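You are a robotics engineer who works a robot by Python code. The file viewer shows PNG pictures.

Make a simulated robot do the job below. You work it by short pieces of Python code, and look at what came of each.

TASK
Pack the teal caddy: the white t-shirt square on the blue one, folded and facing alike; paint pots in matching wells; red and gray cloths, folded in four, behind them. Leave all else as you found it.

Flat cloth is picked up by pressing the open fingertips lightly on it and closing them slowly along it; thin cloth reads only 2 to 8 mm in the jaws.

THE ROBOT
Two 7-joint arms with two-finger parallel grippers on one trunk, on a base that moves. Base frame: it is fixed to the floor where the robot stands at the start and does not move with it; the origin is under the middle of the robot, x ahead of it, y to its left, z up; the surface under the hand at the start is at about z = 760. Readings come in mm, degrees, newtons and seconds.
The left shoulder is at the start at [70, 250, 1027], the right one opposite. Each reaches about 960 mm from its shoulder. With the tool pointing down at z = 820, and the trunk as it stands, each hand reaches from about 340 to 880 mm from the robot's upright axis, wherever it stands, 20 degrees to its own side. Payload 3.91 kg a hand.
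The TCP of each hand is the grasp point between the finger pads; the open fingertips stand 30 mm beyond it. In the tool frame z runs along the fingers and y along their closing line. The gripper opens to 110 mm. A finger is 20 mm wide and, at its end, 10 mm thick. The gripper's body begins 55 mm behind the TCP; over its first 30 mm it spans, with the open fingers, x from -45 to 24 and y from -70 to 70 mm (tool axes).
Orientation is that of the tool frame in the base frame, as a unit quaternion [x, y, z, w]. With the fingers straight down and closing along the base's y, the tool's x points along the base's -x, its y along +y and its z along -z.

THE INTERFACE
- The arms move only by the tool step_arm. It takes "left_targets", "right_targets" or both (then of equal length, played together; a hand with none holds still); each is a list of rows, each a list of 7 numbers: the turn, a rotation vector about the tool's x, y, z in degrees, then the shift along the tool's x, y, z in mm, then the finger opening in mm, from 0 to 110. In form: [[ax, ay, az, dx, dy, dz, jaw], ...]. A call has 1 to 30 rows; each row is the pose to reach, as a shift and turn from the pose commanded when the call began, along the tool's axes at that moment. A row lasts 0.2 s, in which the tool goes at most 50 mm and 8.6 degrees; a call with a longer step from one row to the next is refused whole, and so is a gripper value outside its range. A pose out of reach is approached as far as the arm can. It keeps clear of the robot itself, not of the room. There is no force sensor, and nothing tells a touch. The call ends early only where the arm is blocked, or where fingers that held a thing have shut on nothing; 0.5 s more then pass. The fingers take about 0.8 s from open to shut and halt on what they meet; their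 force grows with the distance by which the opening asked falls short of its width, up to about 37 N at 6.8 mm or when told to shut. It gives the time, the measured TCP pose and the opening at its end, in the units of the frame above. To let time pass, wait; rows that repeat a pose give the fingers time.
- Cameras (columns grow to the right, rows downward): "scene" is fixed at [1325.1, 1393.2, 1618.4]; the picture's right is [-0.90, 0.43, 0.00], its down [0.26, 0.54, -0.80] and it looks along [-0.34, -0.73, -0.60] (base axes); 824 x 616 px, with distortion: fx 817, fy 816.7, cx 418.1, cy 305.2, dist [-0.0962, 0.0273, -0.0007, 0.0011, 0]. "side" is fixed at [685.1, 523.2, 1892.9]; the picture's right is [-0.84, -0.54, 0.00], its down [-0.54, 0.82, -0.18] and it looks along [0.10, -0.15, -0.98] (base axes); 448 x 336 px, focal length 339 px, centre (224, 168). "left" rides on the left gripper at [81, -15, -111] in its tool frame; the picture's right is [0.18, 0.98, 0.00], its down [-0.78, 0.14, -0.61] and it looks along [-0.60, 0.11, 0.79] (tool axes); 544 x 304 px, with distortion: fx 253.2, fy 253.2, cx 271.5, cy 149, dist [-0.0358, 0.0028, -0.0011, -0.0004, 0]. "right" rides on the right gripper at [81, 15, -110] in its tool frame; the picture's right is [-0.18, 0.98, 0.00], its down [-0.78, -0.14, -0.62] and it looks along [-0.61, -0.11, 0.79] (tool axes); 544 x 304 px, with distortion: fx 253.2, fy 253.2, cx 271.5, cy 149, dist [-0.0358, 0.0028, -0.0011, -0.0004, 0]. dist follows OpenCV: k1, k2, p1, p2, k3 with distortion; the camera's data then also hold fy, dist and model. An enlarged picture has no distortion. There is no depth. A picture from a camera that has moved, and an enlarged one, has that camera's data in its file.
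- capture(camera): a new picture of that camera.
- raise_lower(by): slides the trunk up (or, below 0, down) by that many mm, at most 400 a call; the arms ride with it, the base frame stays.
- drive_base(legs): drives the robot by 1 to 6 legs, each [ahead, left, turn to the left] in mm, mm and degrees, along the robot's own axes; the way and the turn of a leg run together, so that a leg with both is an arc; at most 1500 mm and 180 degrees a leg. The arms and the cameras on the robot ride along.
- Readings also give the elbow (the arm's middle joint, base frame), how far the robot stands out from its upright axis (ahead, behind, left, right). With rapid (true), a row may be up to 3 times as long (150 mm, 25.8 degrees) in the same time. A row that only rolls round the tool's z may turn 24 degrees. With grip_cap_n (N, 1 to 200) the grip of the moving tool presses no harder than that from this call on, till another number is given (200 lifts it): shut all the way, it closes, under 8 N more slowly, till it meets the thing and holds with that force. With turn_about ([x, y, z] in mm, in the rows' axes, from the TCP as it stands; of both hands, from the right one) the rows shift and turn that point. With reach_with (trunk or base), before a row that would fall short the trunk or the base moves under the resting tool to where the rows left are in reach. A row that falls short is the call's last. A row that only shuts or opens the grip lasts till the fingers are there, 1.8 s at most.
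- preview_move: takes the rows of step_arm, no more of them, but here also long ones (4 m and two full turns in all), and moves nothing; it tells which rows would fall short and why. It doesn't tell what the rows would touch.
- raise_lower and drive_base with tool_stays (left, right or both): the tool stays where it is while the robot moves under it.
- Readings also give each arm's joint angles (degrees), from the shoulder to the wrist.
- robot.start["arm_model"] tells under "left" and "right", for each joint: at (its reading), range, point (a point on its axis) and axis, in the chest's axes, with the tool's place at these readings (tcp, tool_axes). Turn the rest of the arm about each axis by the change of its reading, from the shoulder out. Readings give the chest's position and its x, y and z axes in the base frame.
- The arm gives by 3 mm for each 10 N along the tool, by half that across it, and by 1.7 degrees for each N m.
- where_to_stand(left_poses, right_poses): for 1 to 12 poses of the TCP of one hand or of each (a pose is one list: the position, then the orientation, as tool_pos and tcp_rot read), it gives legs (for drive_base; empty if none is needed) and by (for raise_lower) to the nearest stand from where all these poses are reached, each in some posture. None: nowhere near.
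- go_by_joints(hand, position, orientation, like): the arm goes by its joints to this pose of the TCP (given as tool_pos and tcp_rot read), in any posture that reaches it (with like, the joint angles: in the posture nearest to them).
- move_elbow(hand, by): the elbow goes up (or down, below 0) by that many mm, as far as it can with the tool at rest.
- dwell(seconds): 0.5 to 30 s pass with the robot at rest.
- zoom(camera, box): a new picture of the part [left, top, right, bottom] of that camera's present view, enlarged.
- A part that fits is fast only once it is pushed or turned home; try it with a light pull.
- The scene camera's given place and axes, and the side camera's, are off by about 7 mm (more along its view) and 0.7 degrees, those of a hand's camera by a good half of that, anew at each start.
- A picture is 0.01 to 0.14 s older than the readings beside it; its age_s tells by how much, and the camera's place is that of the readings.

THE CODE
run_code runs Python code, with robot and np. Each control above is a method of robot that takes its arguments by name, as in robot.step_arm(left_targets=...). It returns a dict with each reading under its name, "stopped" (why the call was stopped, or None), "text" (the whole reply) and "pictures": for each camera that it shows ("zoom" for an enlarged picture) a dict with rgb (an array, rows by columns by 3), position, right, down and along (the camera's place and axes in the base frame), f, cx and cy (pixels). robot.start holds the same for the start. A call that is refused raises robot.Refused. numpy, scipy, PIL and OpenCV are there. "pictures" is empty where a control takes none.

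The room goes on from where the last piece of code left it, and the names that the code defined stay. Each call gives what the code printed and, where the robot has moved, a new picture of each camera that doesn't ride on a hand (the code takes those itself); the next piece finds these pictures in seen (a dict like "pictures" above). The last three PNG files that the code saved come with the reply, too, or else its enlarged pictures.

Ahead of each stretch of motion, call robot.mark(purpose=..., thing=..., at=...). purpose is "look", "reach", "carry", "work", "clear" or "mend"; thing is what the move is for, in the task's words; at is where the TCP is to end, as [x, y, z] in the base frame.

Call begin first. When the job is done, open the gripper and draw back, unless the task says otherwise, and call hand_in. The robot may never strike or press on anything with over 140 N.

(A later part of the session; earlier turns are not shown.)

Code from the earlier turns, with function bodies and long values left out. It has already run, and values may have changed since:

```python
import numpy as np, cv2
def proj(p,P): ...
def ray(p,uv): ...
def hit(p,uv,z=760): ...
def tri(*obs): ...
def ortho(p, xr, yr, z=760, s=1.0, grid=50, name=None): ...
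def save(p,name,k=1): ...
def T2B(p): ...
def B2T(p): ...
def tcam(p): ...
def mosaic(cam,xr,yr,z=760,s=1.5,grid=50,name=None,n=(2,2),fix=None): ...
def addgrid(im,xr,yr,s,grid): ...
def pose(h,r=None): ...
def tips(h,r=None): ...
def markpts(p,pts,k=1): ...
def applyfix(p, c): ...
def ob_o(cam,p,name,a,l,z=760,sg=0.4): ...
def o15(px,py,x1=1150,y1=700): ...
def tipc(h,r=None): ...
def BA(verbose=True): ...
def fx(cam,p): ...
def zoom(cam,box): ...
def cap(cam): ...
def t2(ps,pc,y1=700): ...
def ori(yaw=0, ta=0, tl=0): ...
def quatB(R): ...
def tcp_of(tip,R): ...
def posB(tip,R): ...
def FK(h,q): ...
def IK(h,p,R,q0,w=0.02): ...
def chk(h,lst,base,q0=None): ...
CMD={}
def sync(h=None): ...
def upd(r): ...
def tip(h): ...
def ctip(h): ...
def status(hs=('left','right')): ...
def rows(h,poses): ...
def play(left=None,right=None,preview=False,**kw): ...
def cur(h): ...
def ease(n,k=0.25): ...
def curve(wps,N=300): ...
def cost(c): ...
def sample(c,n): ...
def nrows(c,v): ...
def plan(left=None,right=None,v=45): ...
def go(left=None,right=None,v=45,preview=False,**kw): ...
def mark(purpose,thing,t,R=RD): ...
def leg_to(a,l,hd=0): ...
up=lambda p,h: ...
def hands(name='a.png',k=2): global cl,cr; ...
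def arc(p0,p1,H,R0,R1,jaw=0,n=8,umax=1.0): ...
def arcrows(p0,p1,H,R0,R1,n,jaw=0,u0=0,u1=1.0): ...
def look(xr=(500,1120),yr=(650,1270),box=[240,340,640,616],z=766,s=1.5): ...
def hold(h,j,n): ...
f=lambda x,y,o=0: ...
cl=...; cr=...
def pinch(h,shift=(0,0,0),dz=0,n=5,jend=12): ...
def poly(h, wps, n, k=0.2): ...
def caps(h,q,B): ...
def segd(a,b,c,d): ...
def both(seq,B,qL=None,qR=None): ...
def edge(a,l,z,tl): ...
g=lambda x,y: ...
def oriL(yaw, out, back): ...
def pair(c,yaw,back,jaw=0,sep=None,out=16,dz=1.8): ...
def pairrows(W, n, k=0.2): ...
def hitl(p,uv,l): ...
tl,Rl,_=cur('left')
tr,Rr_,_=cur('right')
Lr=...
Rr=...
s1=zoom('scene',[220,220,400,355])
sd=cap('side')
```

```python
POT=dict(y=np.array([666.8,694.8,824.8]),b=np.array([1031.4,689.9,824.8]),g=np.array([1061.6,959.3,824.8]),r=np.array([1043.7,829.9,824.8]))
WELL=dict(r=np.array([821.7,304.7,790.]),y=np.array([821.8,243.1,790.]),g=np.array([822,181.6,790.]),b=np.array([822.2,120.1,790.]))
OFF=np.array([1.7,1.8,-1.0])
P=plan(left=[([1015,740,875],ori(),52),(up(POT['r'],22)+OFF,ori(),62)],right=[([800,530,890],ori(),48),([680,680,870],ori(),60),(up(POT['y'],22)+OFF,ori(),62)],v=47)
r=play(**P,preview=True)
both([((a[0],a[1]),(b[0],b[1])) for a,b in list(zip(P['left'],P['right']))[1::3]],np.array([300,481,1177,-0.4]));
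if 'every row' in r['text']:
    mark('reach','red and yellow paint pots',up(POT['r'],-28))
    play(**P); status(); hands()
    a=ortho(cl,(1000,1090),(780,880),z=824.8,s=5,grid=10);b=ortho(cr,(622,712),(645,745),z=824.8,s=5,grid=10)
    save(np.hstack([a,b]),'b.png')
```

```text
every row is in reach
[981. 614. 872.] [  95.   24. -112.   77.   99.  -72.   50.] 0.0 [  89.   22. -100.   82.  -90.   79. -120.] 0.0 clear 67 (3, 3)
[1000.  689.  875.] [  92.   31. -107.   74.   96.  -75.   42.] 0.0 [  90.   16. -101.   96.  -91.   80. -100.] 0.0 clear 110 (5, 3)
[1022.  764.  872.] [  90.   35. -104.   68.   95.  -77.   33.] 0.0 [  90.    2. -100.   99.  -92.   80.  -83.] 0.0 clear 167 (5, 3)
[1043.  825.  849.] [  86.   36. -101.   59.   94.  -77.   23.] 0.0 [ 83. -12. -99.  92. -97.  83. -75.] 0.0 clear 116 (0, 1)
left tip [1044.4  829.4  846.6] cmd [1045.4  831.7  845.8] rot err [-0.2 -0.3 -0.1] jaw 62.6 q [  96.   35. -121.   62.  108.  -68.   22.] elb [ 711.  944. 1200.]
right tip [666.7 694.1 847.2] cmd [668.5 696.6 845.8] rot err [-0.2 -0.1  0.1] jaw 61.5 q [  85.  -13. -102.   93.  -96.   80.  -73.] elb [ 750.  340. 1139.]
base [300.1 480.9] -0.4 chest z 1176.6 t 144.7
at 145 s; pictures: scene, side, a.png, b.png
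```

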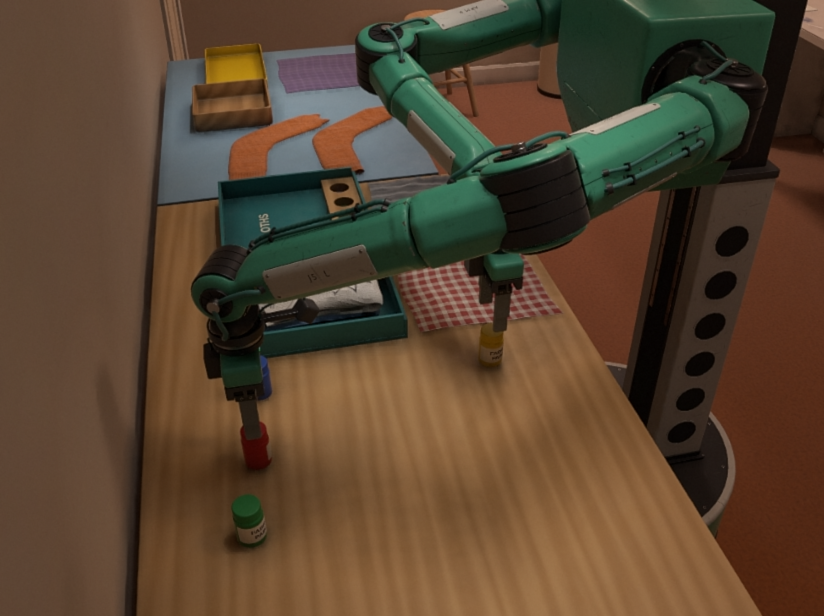

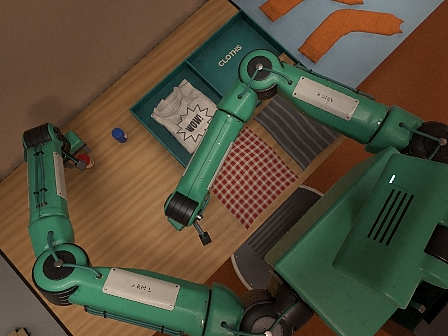

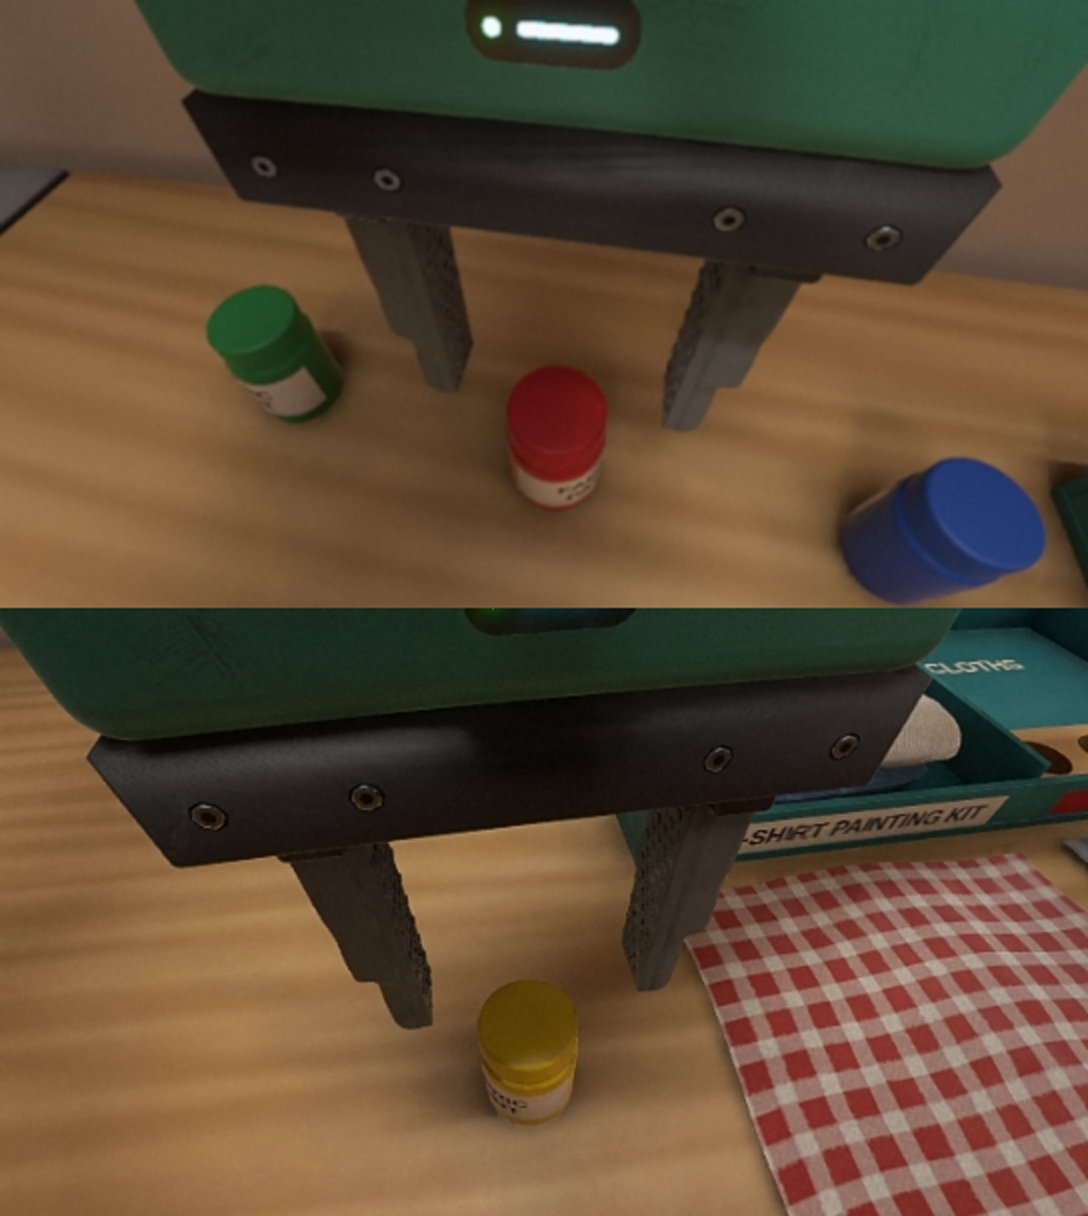

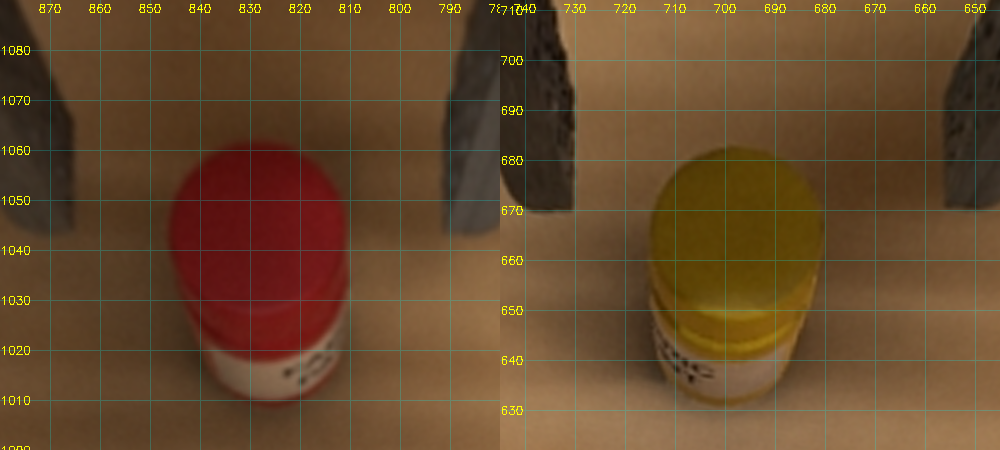

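```python
def corr(h,target): return np.array(target,float)+(ctip(h)-tip(h))
gL=corr('left',[1043.5,829,799]); gR=corr('right',[666.7,696.3,795])
go(left=[(gL,ori(),52)],right=[(gR,ori(),52)],v=20)
play(left=hold('left',0,1),right=hold('right',0,1),grip_cap_n=18); status(); hands()
```

```text
left tip [1043.   828.9  798.9] cmd [1044.5  831.3  798.2] rot err [-0.2  0.1 -0.1] jaw 36.7 q [  91.   34. -120.   59.  107.  -65.   22.] elb [ 717.  936. 1171.]
right tip [666.9 696.  795. ] cmd [668.5 698.8 793.6] rot err [-0.1  0.1  0. ] jaw 36.7 q [  81.  -14. -106.   90.  -99.   76.  -74.] elb [ 745.  346. 1110.]
base [300.1 480.9] -0.4 chest z 1176.7 t 146.6
at 147 s; pictures: scene, side, a.png
```

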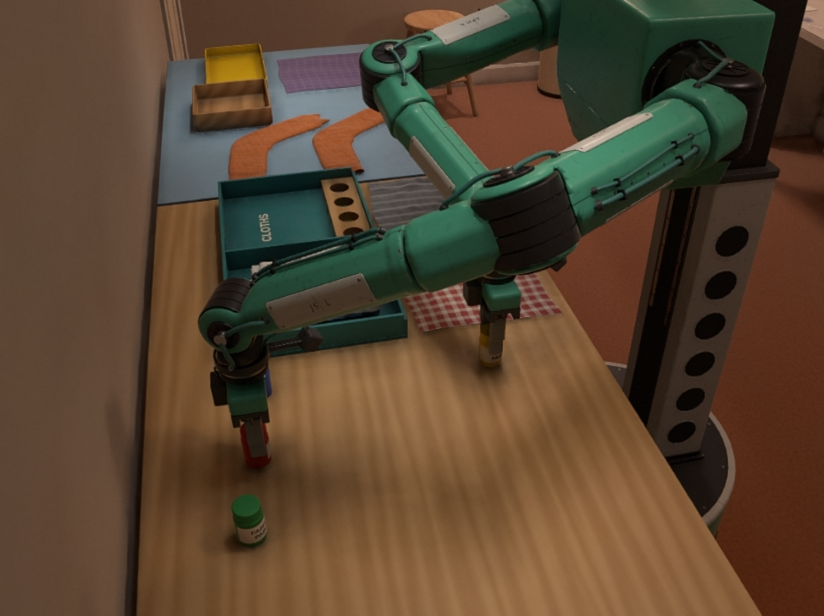

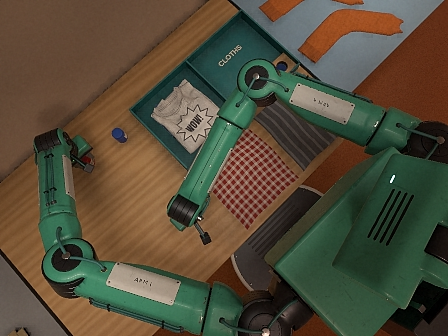

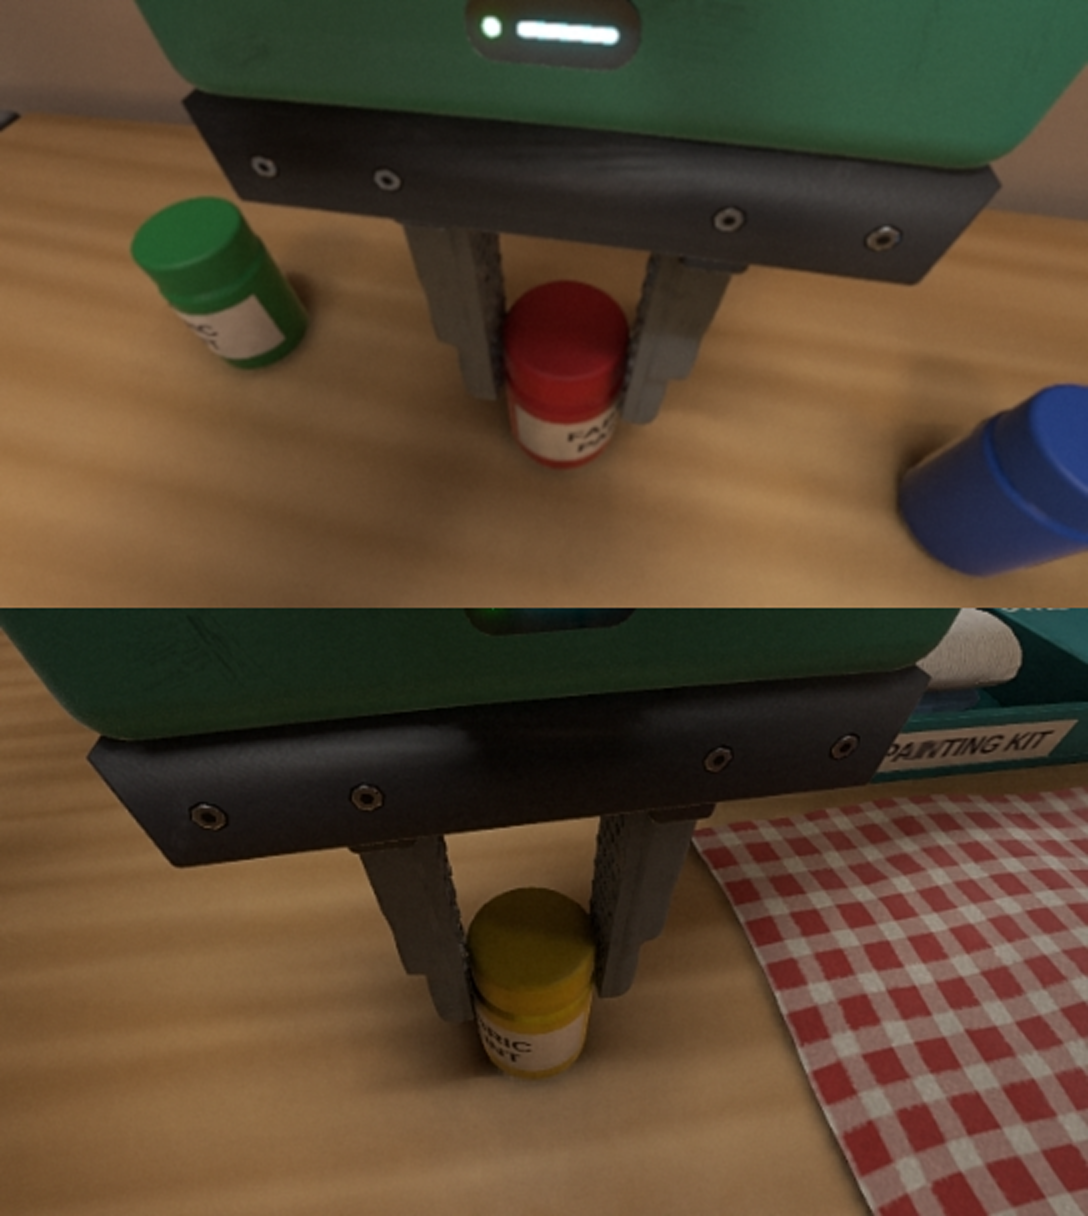

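```python
mark('carry','yellow paint pot',up(WELL['y'],15))
P=plan(left=[([1040,828,860],ori(),0),([1005,770,893],ori(),0),([880,560,895],ori(),0)],right=[([669,695,850],ori(),0),([700,600,882],ori(),0),([805,290,880],ori(),0),(up(WELL['y'],52)+OFF,ori(),0)],v=47)
play(**P); status(); hands()
zr=zoom('right',[150,20,400,200])
ortho(zr,(780,870),(140,350),z=787.5,s=5,grid=10,name='b.png');
```

```text
left tip [877.8 557.9 896.3] cmd [880. 560. 895.] rot err [-0.1  0.1 -0.2] jaw 36.7 q [ 106.   23. -120.   98.  102.  -65.   69.] elb [ 737.  868. 1271.]
right tip [821.7 243.  842.8] cmd [823.5 244.9 841. ] rot err [-0.3  0.2  0. ] jaw 36.7 q [  90.   49. -107.  112.  -97.   74. -117.] elb [ 638.  -61. 1170.]
base [300.1 480.9] -0.4 chest z 1176.7 t 150.8
at 151 s; pictures: scene, side, a.png, b.png
```

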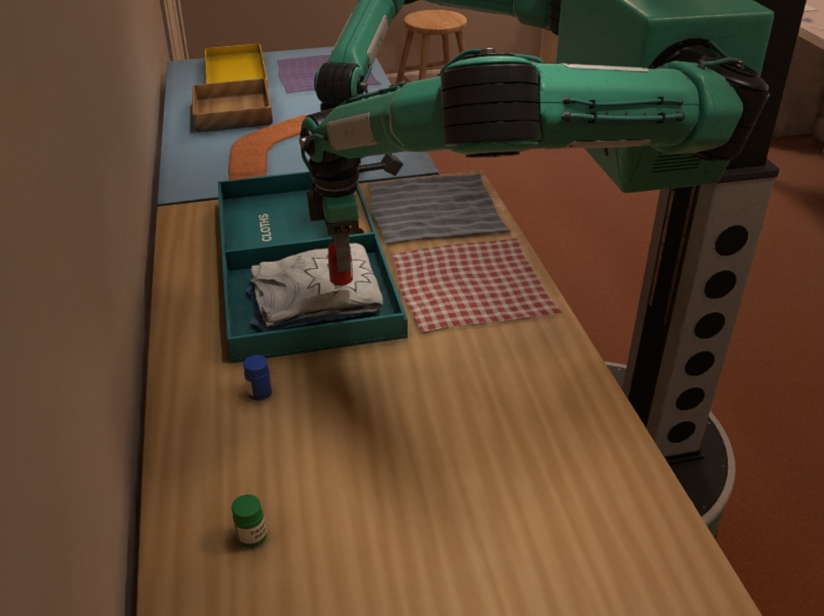

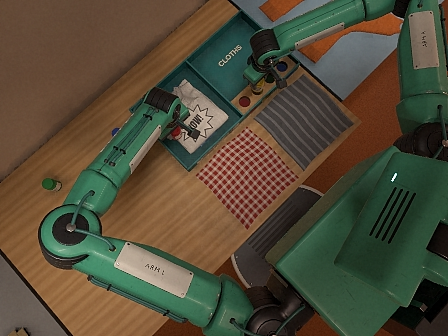

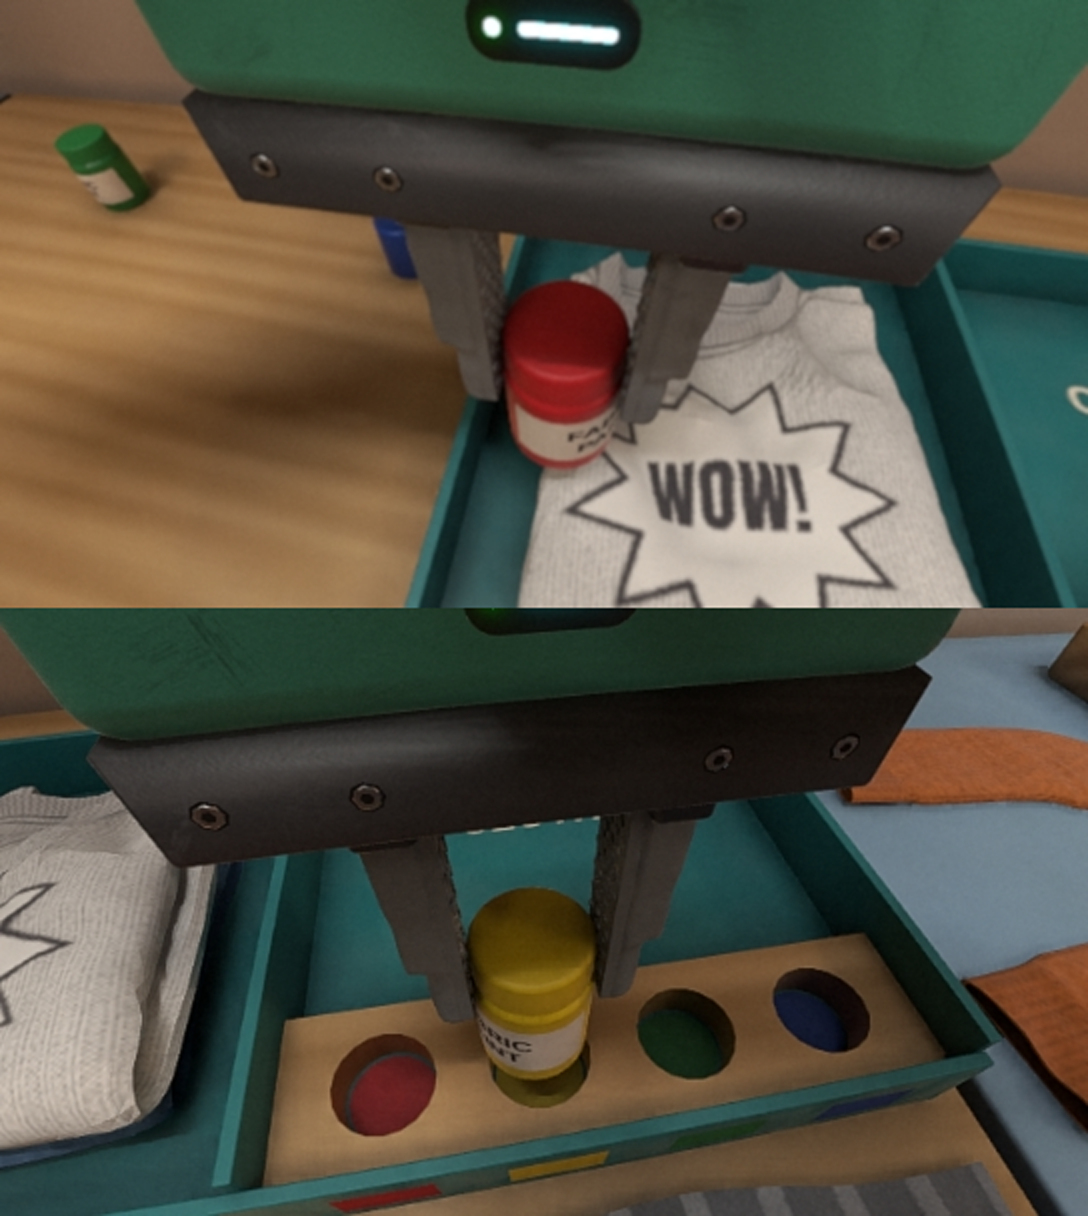

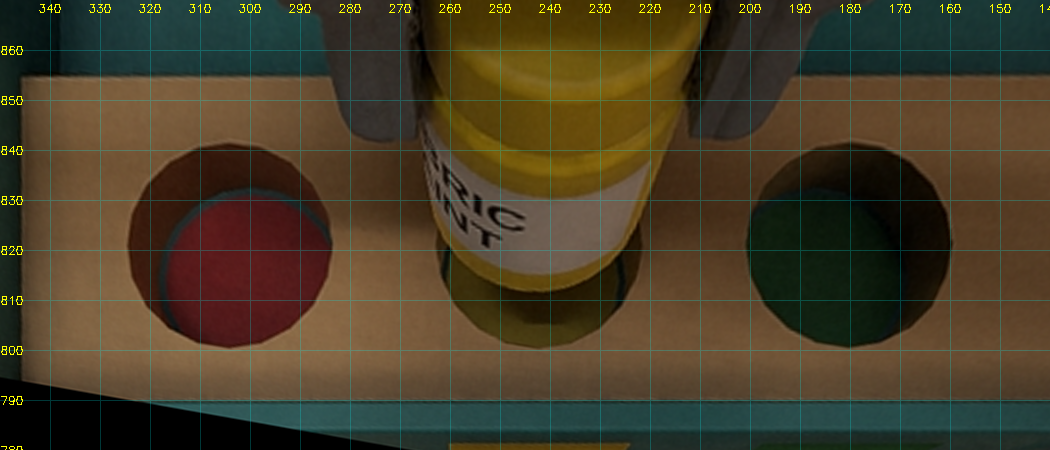

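```python
def insert(h,dxy,zrim,hb,zfloor):
    # hb: fingertip height above the pot's bottom; heights in this arm's readings
    t=tip(h); o=ctip(h)-t; R=CMD[h][1]; xy=t[:2]+np.array(dxy)
    W=lambda z:(np.r_[xy,z]+o,R,0)
    go(**{h:[W(zrim+hb+7),W(zrim+hb-4)]},v=9); e=tip(h)-(ctip(h)-o); print('entry error',e.round(1))
    if e[2]>1.3: return False
    go(**{h:[W(zfloor+hb)]},v=9); e=tip(h)-(ctip(h)-o); print('seat error',e.round(1)); return True
ok=insert('right',(-1.3,-1.5),788.6,35,768.5); status(['right']); hands()
```

```text
entry error [ 0.3  0.4 -0.6]
seat error [-0.3 -0.1 -0.5]
right tip [820.1 241.4 803. ] cmd [822.2 243.4 801.7] rot err [-0.3  0.2  0. ] jaw 36.7 q [  86.   48. -108.  110. -101.   71. -117.] elb [ 640.  -58. 1151.]
base [300.1 480.9] -0.4 chest z 1176.7 t 152.6
at 153 s; pictures: scene, side, a.png
```

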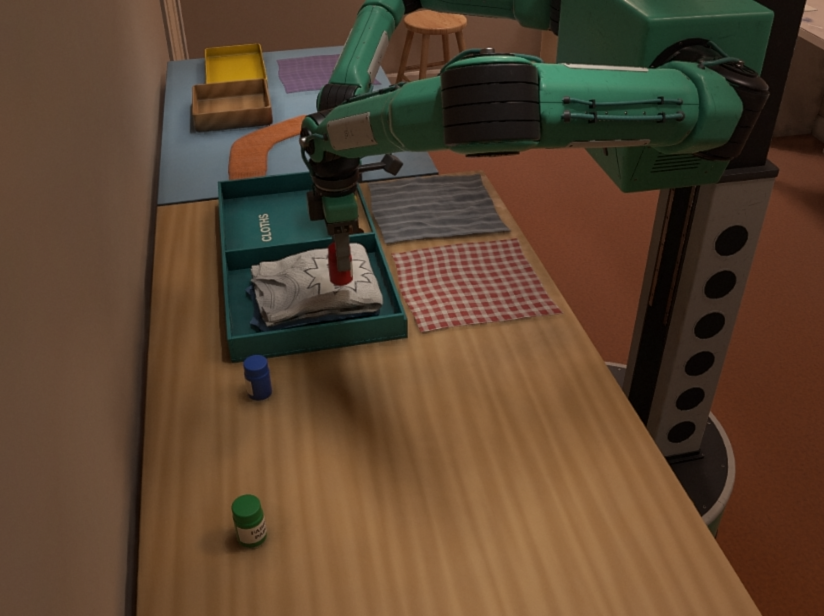

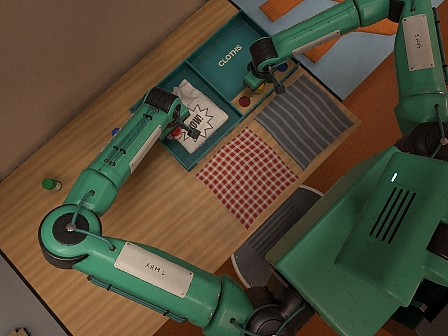

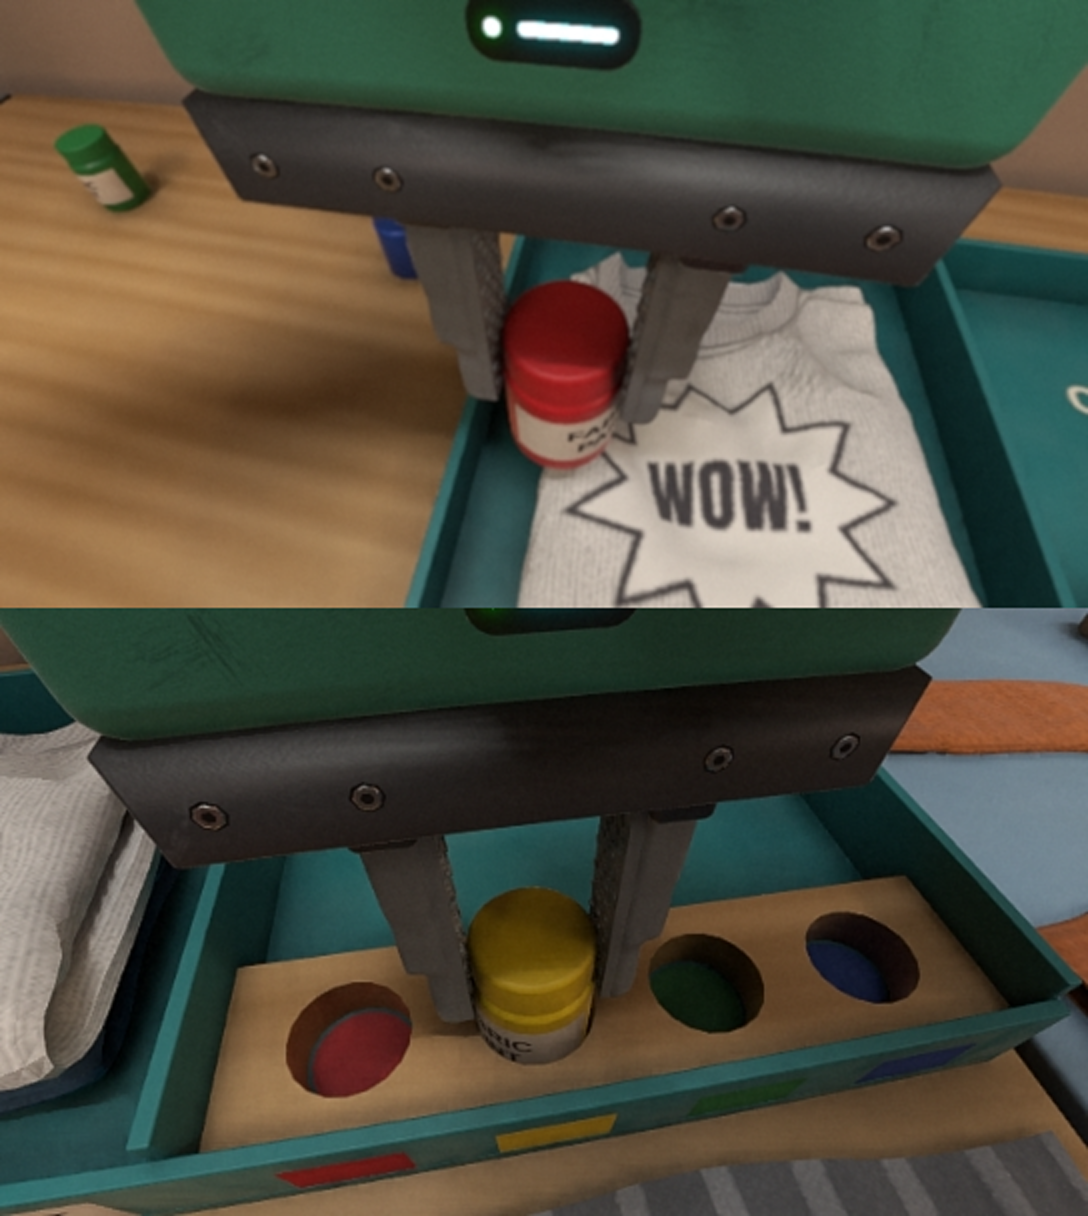

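```python
t,R,_=cur('right')
play(right=[(t+[0,0,-1.5],R,0),(t+[0,0,-1.5],R,0)]); print(tip('right'),ctip('right'))
mark('clear','yellow paint pot',[880,110,900])
play(right=hold('right',50,1))
mark('carry','red paint pot',up(WELL['r'],15))
t=ctip('right')
Rr=poly('right',[(up(t,38),R,50),([835,225,880],R,52),([865,150,900],R,56),([880,110,900],R,60),([880,110,900],R,60)],13)
Lr=poly('left',[([874,545,895],R,0),([860,490,895],R,0),([840,400,890],R,0),([826,320,872],R,0),(up(WELL['r'],54)+OFF,R,0)],13)
both([((a[0],a[1]),(b[0],b[1])) for a,b in list(zip(Lr,Rr))[2::2]],np.array([300,481,1177,-0.4]));
r=play(left=Lr,right=Rr,preview=True)
if 'every row' in r['text']:
    play(left=Lr,right=Rr); status(); hands()
    zl=zoom('left',[130,20,380,200])
    ortho(zl,(780,870),(140,350),z=791,s=5,grid=10,name='b.png'); print(zl['position'])
```

```text
[820.16943387 241.8664221  802.90048024] [822.2        243.4        800.19951976]
[875. 547. 895.] [ 100.   24. -112.   97.   97.  -71.   70.] 0.0 [  86.   49. -104.  110.  -98.   75. -118.] 0.0 clear 169 (3, 3)
[863. 502. 895.] [  96.   19. -108.   95.   95.  -74.   75.] 0.0 [  89.   51. -101.  110.  -95.   79. -121.] 0.0 clear 124 (3, 3)
[845. 425. 892.] [  94.   10. -105.   91.   94.  -76.   80.] 0.0 [  91.   56. -100.  105.  -92.   81. -131.] 0.0 clear 110 (3, 3)
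[830. 341. 880.] [  90.   -1. -102.   82.   92.  -78.   83.] 0.0 [  91.   59. -100.  100.  -91.   81. -139.] 0.0 clear 84 (3, 3)
[824. 310. 858.] [  86.   -5. -101.   77.   89.  -79.   83.] 0.0 [  91.   59. -100.   99.  -91.   81. -141.] 0.0 clear 72 (3, 3)
[823. 306. 843.] [  84.   -6. -100.   76.   86.  -80.   83.] 0.0 [  91.   59. -100.   99.  -91.   81. -141.] 0.0 clear 71 (3, 3)
every row is in reach
left tip [821.3 304.6 844.2] cmd [823.4 306.5 843. ] rot err [-0.1  0.2 -0.1] jaw 36.7 q [  98.  -10. -116.   78.  104.  -65.   83.] elb [ 759.  641. 1219.]
right tip [878.7 108.3 902.3] cmd [880. 110. 900.] rot err [ 0.  -0.1  0. ] jaw 59.7 q [  95.   60. -104.  100.  -90.   80. -140.] elb [ 580. -106. 1191.]
base [300.1 480.9] -0.4 chest z 1175.5 t 157.1
[739.9116132  293.02692864 985.96317773]
at 157 s; pictures: scene, side, a.png, b.png
```

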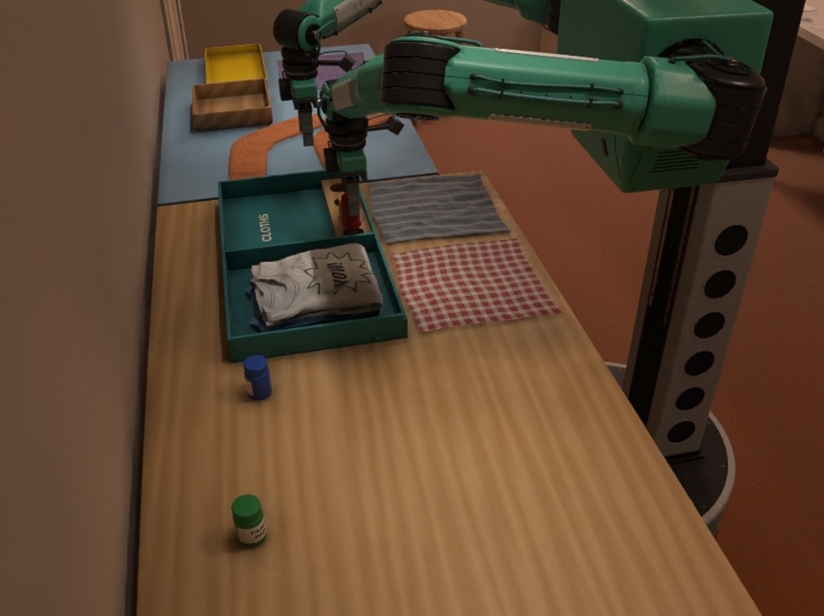

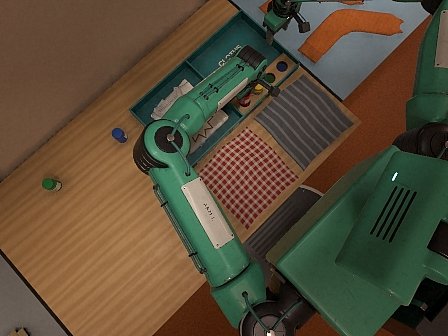

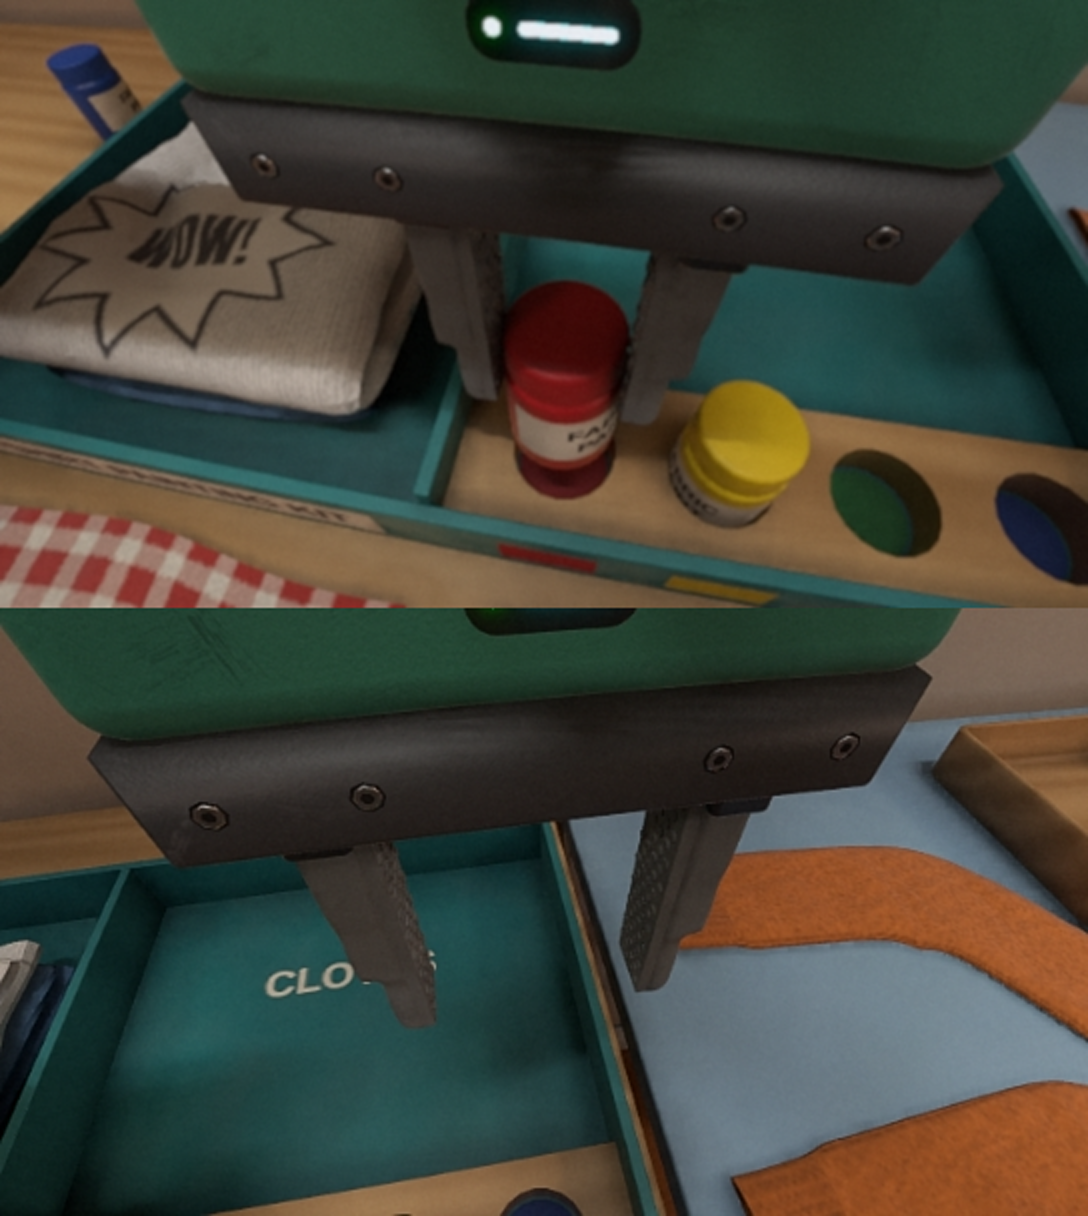

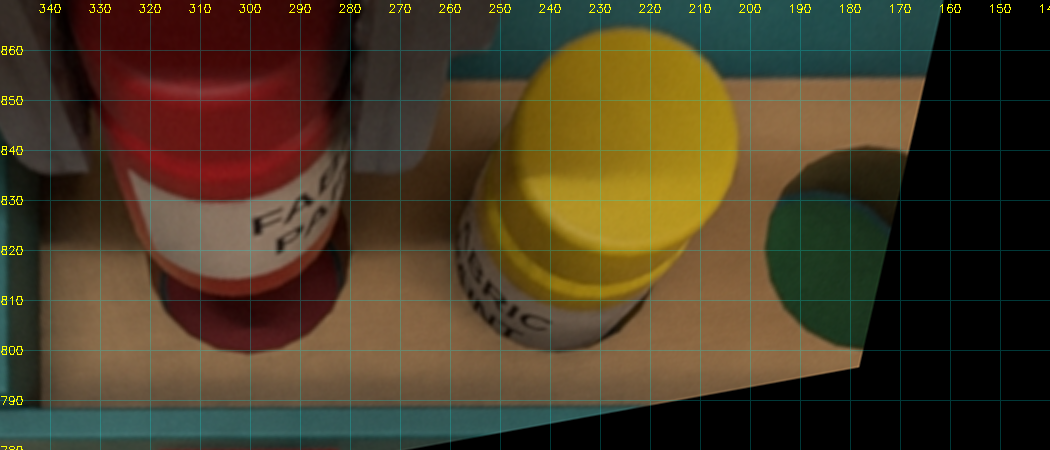

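```python
ok=insert('left',(-1.8,-2.1),792,34.5,770.5); status(['left']); hands()
```

```text
entry error [ 0.1 -0.8 -0.2]
seat error [ 0.2 -0.2  1.4]
left tip [819.7 302.3 806.4] cmd [821.6 304.4 803.8] rot err [-0.2  0.3 -0.1] jaw 36.7 q [  94.  -11. -118.   75.  102.  -63.   83.] elb [ 760.  632. 1192.]
base [300.1 480.9] -0.4 chest z 1175.6 t 158.8
at 159 s; pictures: scene, side, a.png
```

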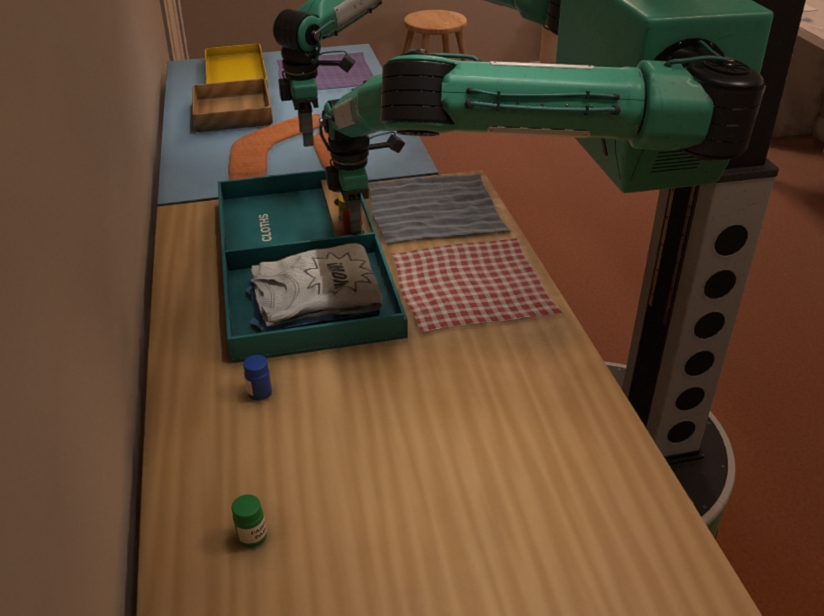

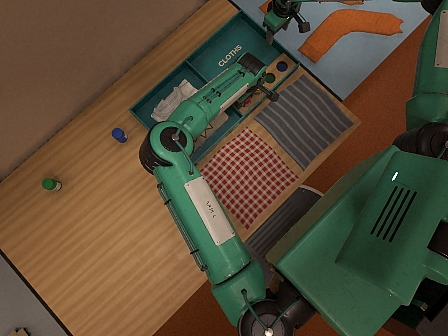

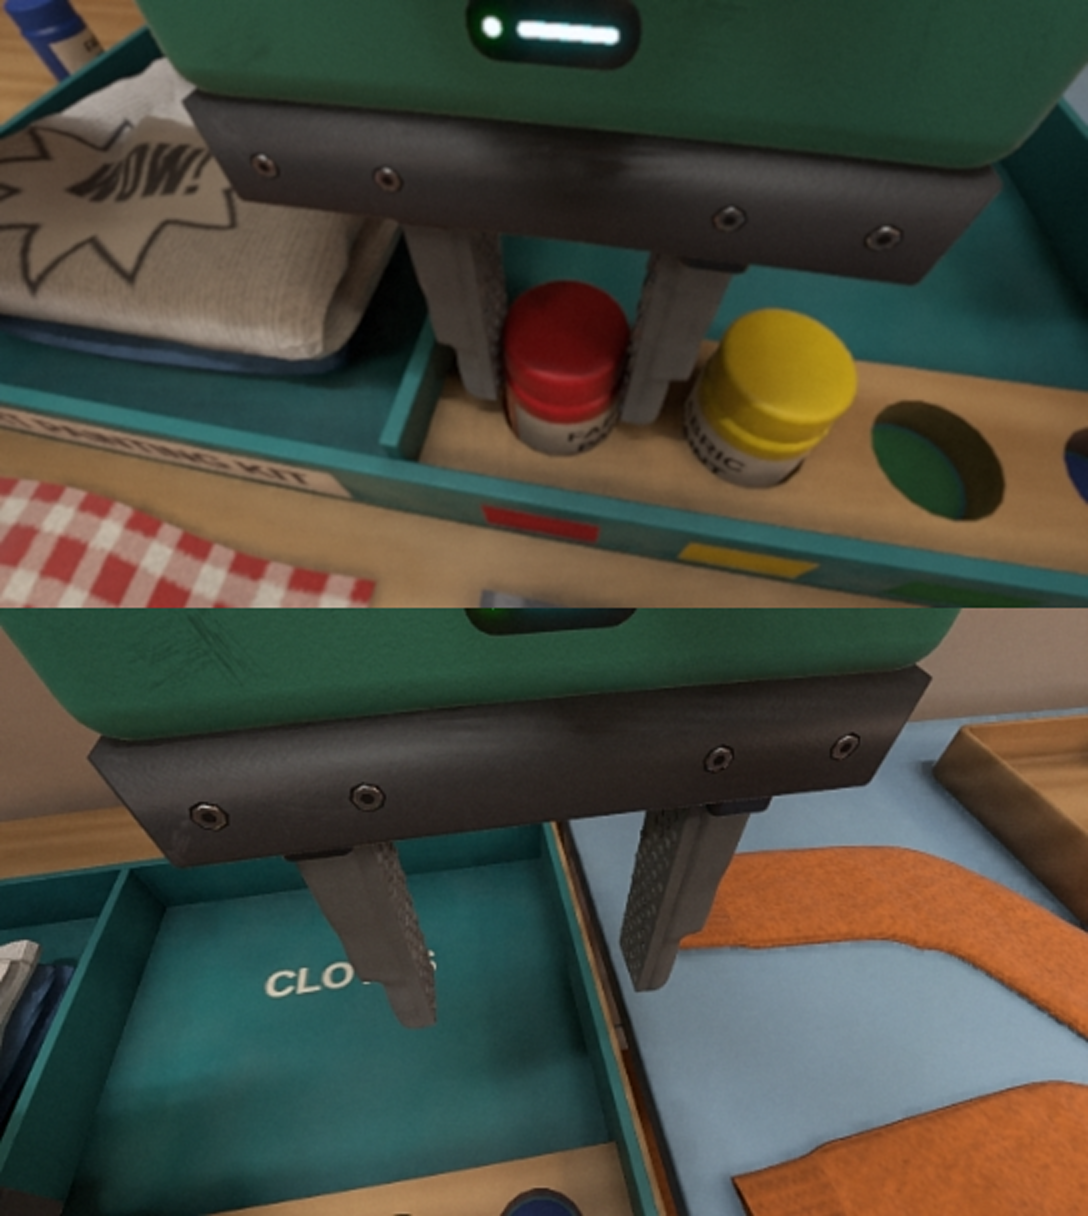

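```python
mark('clear','red paint pot',up(WELL['r'],60))
play(left=hold('left',45,1))
mark('reach','green and blue paint pots',up(POT['g'],-26))
t=ctip('left'); R=ori(); sh=np.array([0,-175,0])
P=plan(left=[(up(t,42),R,45),([850,360,885],R,48),([980,620,890],R,58),(up(POT['g'],40)+OFF+sh,R,62)],right=[([900,140,900],R,60),([985,370,890],R,62),(up(POT['b'],40)+OFF+sh,R,62)],v=48)
both([((a[0],a[1]),(b[0],b[1])) for a,b in list(zip(P['left'],P['right']))[1::2]],np.array([300,481,1177,-0.4]));
r=play(**P,preview=True)
```

```text
[822. 304. 840.] [  89.   -8. -108.   76.   94.  -73.   83.] 0.0 [  93.   55. -102.   97.  -90.   80. -139.] 0.0 clear 67 (2, 3)
[849. 358. 885.] [  92.    0. -103.   81.   94.  -77.   80.] 0.0 [  91.   48. -101.   93.  -89.   80. -136.] 0.0 clear 45 (3, 3)
[890. 439. 888.] [  91.   10. -103.   84.   93.  -78.   73.] 0.0 [  91.   39. -100.   88.  -89.   80. -132.] 0.0 clear 55 (3, 3)
[930. 520. 889.] [  91.   19. -102.   83.   93.  -79.   64.] 0.0 [  90.   30. -100.   82.  -88.   80. -129.] 0.0 clear 58 (3, 3)
[971. 602. 890.] [  90.   26. -101.   79.   93.  -79.   53.] 0.0 [  89.   21. -100.   73.  -88.   80. -128.] 0.0 clear 81 (3, 3)
[1012.  683.  885.] [  89.   30. -100.   71.   93.  -80.   42.] 0.0 [  88.   11.  -99.   62.  -87.   81. -129.] 0.0 clear 95 (3, 3)
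[1047.  754.  871.] [ 87.  31. -99.  61.  93. -80.  30.] 0.0 [  86.    2.  -99.   49.  -87.   81. -132.] 0.0 clear 117 (3, 3)
[1063.  786.  864.] [ 86.  31. -98.  54.  93. -80.  24.] 0.0 [  85.   -4.  -98.   42.  -88.   81. -135.] 0.0 clear 121 (3, 3)
every row is in reach
at 160 s; pictures: scene, side
```

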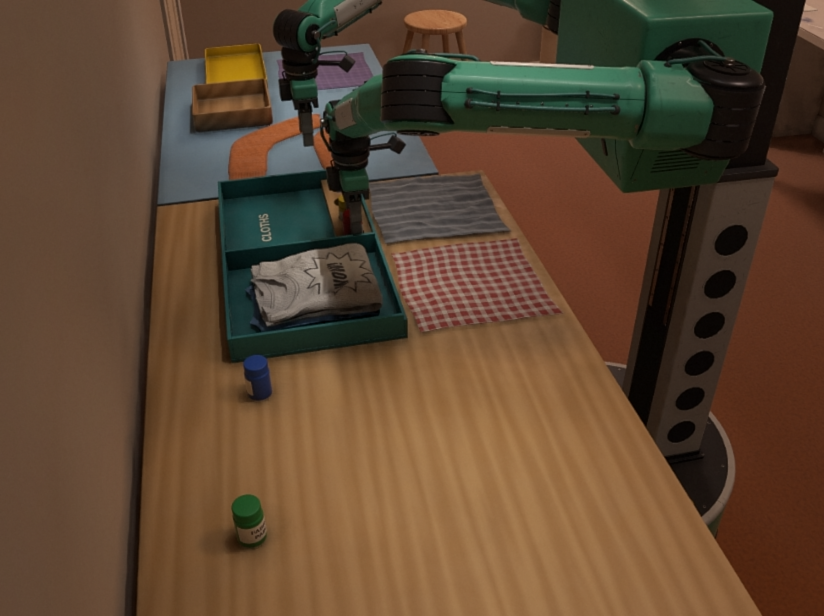

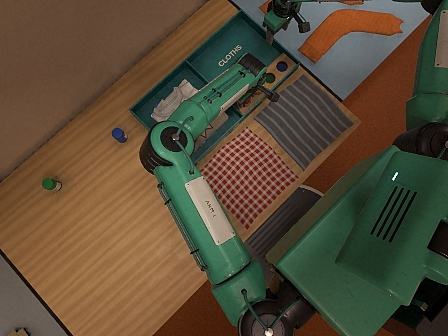

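```python
play(**P)
def drive(a,l,hd=-0.4,**kw):
    o={h:ctip(h)-tip(h) for h in CMD}
    r=upd(robot.drive_base(legs=[leg_to(a,l,hd)],**kw)); sync()
    for h in CMD:
        p,R=CMD[h]; CMD[h]=(p+o[h],R)
    return r
drive(300,656); status(); hands()
a=ortho(cl,(1015,1105),(910,1010),z=827,s=5,grid=10);b=ortho(cr,(985,1075),(640,740),z=822.5,s=5,grid=10)
save(np.hstack([a,b]),'b.png')
```

```text
left tip [1061.6  964.2  864.5] cmd [1063.4  967.1  864. ] rot err [0. 0. 0.] jaw 61.7 q [  95.   30. -118.   58.  108.  -71.   25.] elb [ 728. 1094. 1201.]
right tip [1032.4  695.5  864.9] cmd [1033.9  697.5  863.9] rot err [0. 0. 0.] jaw 62.7 q [  87.   -2. -101.   46.  -85.   80. -132.] elb [ 766.  439. 1152.]
base [301.7 663. ] -0.3 chest z 1177.1 t 166.1
at 166 s; pictures: scene, side, a.png, b.png
```

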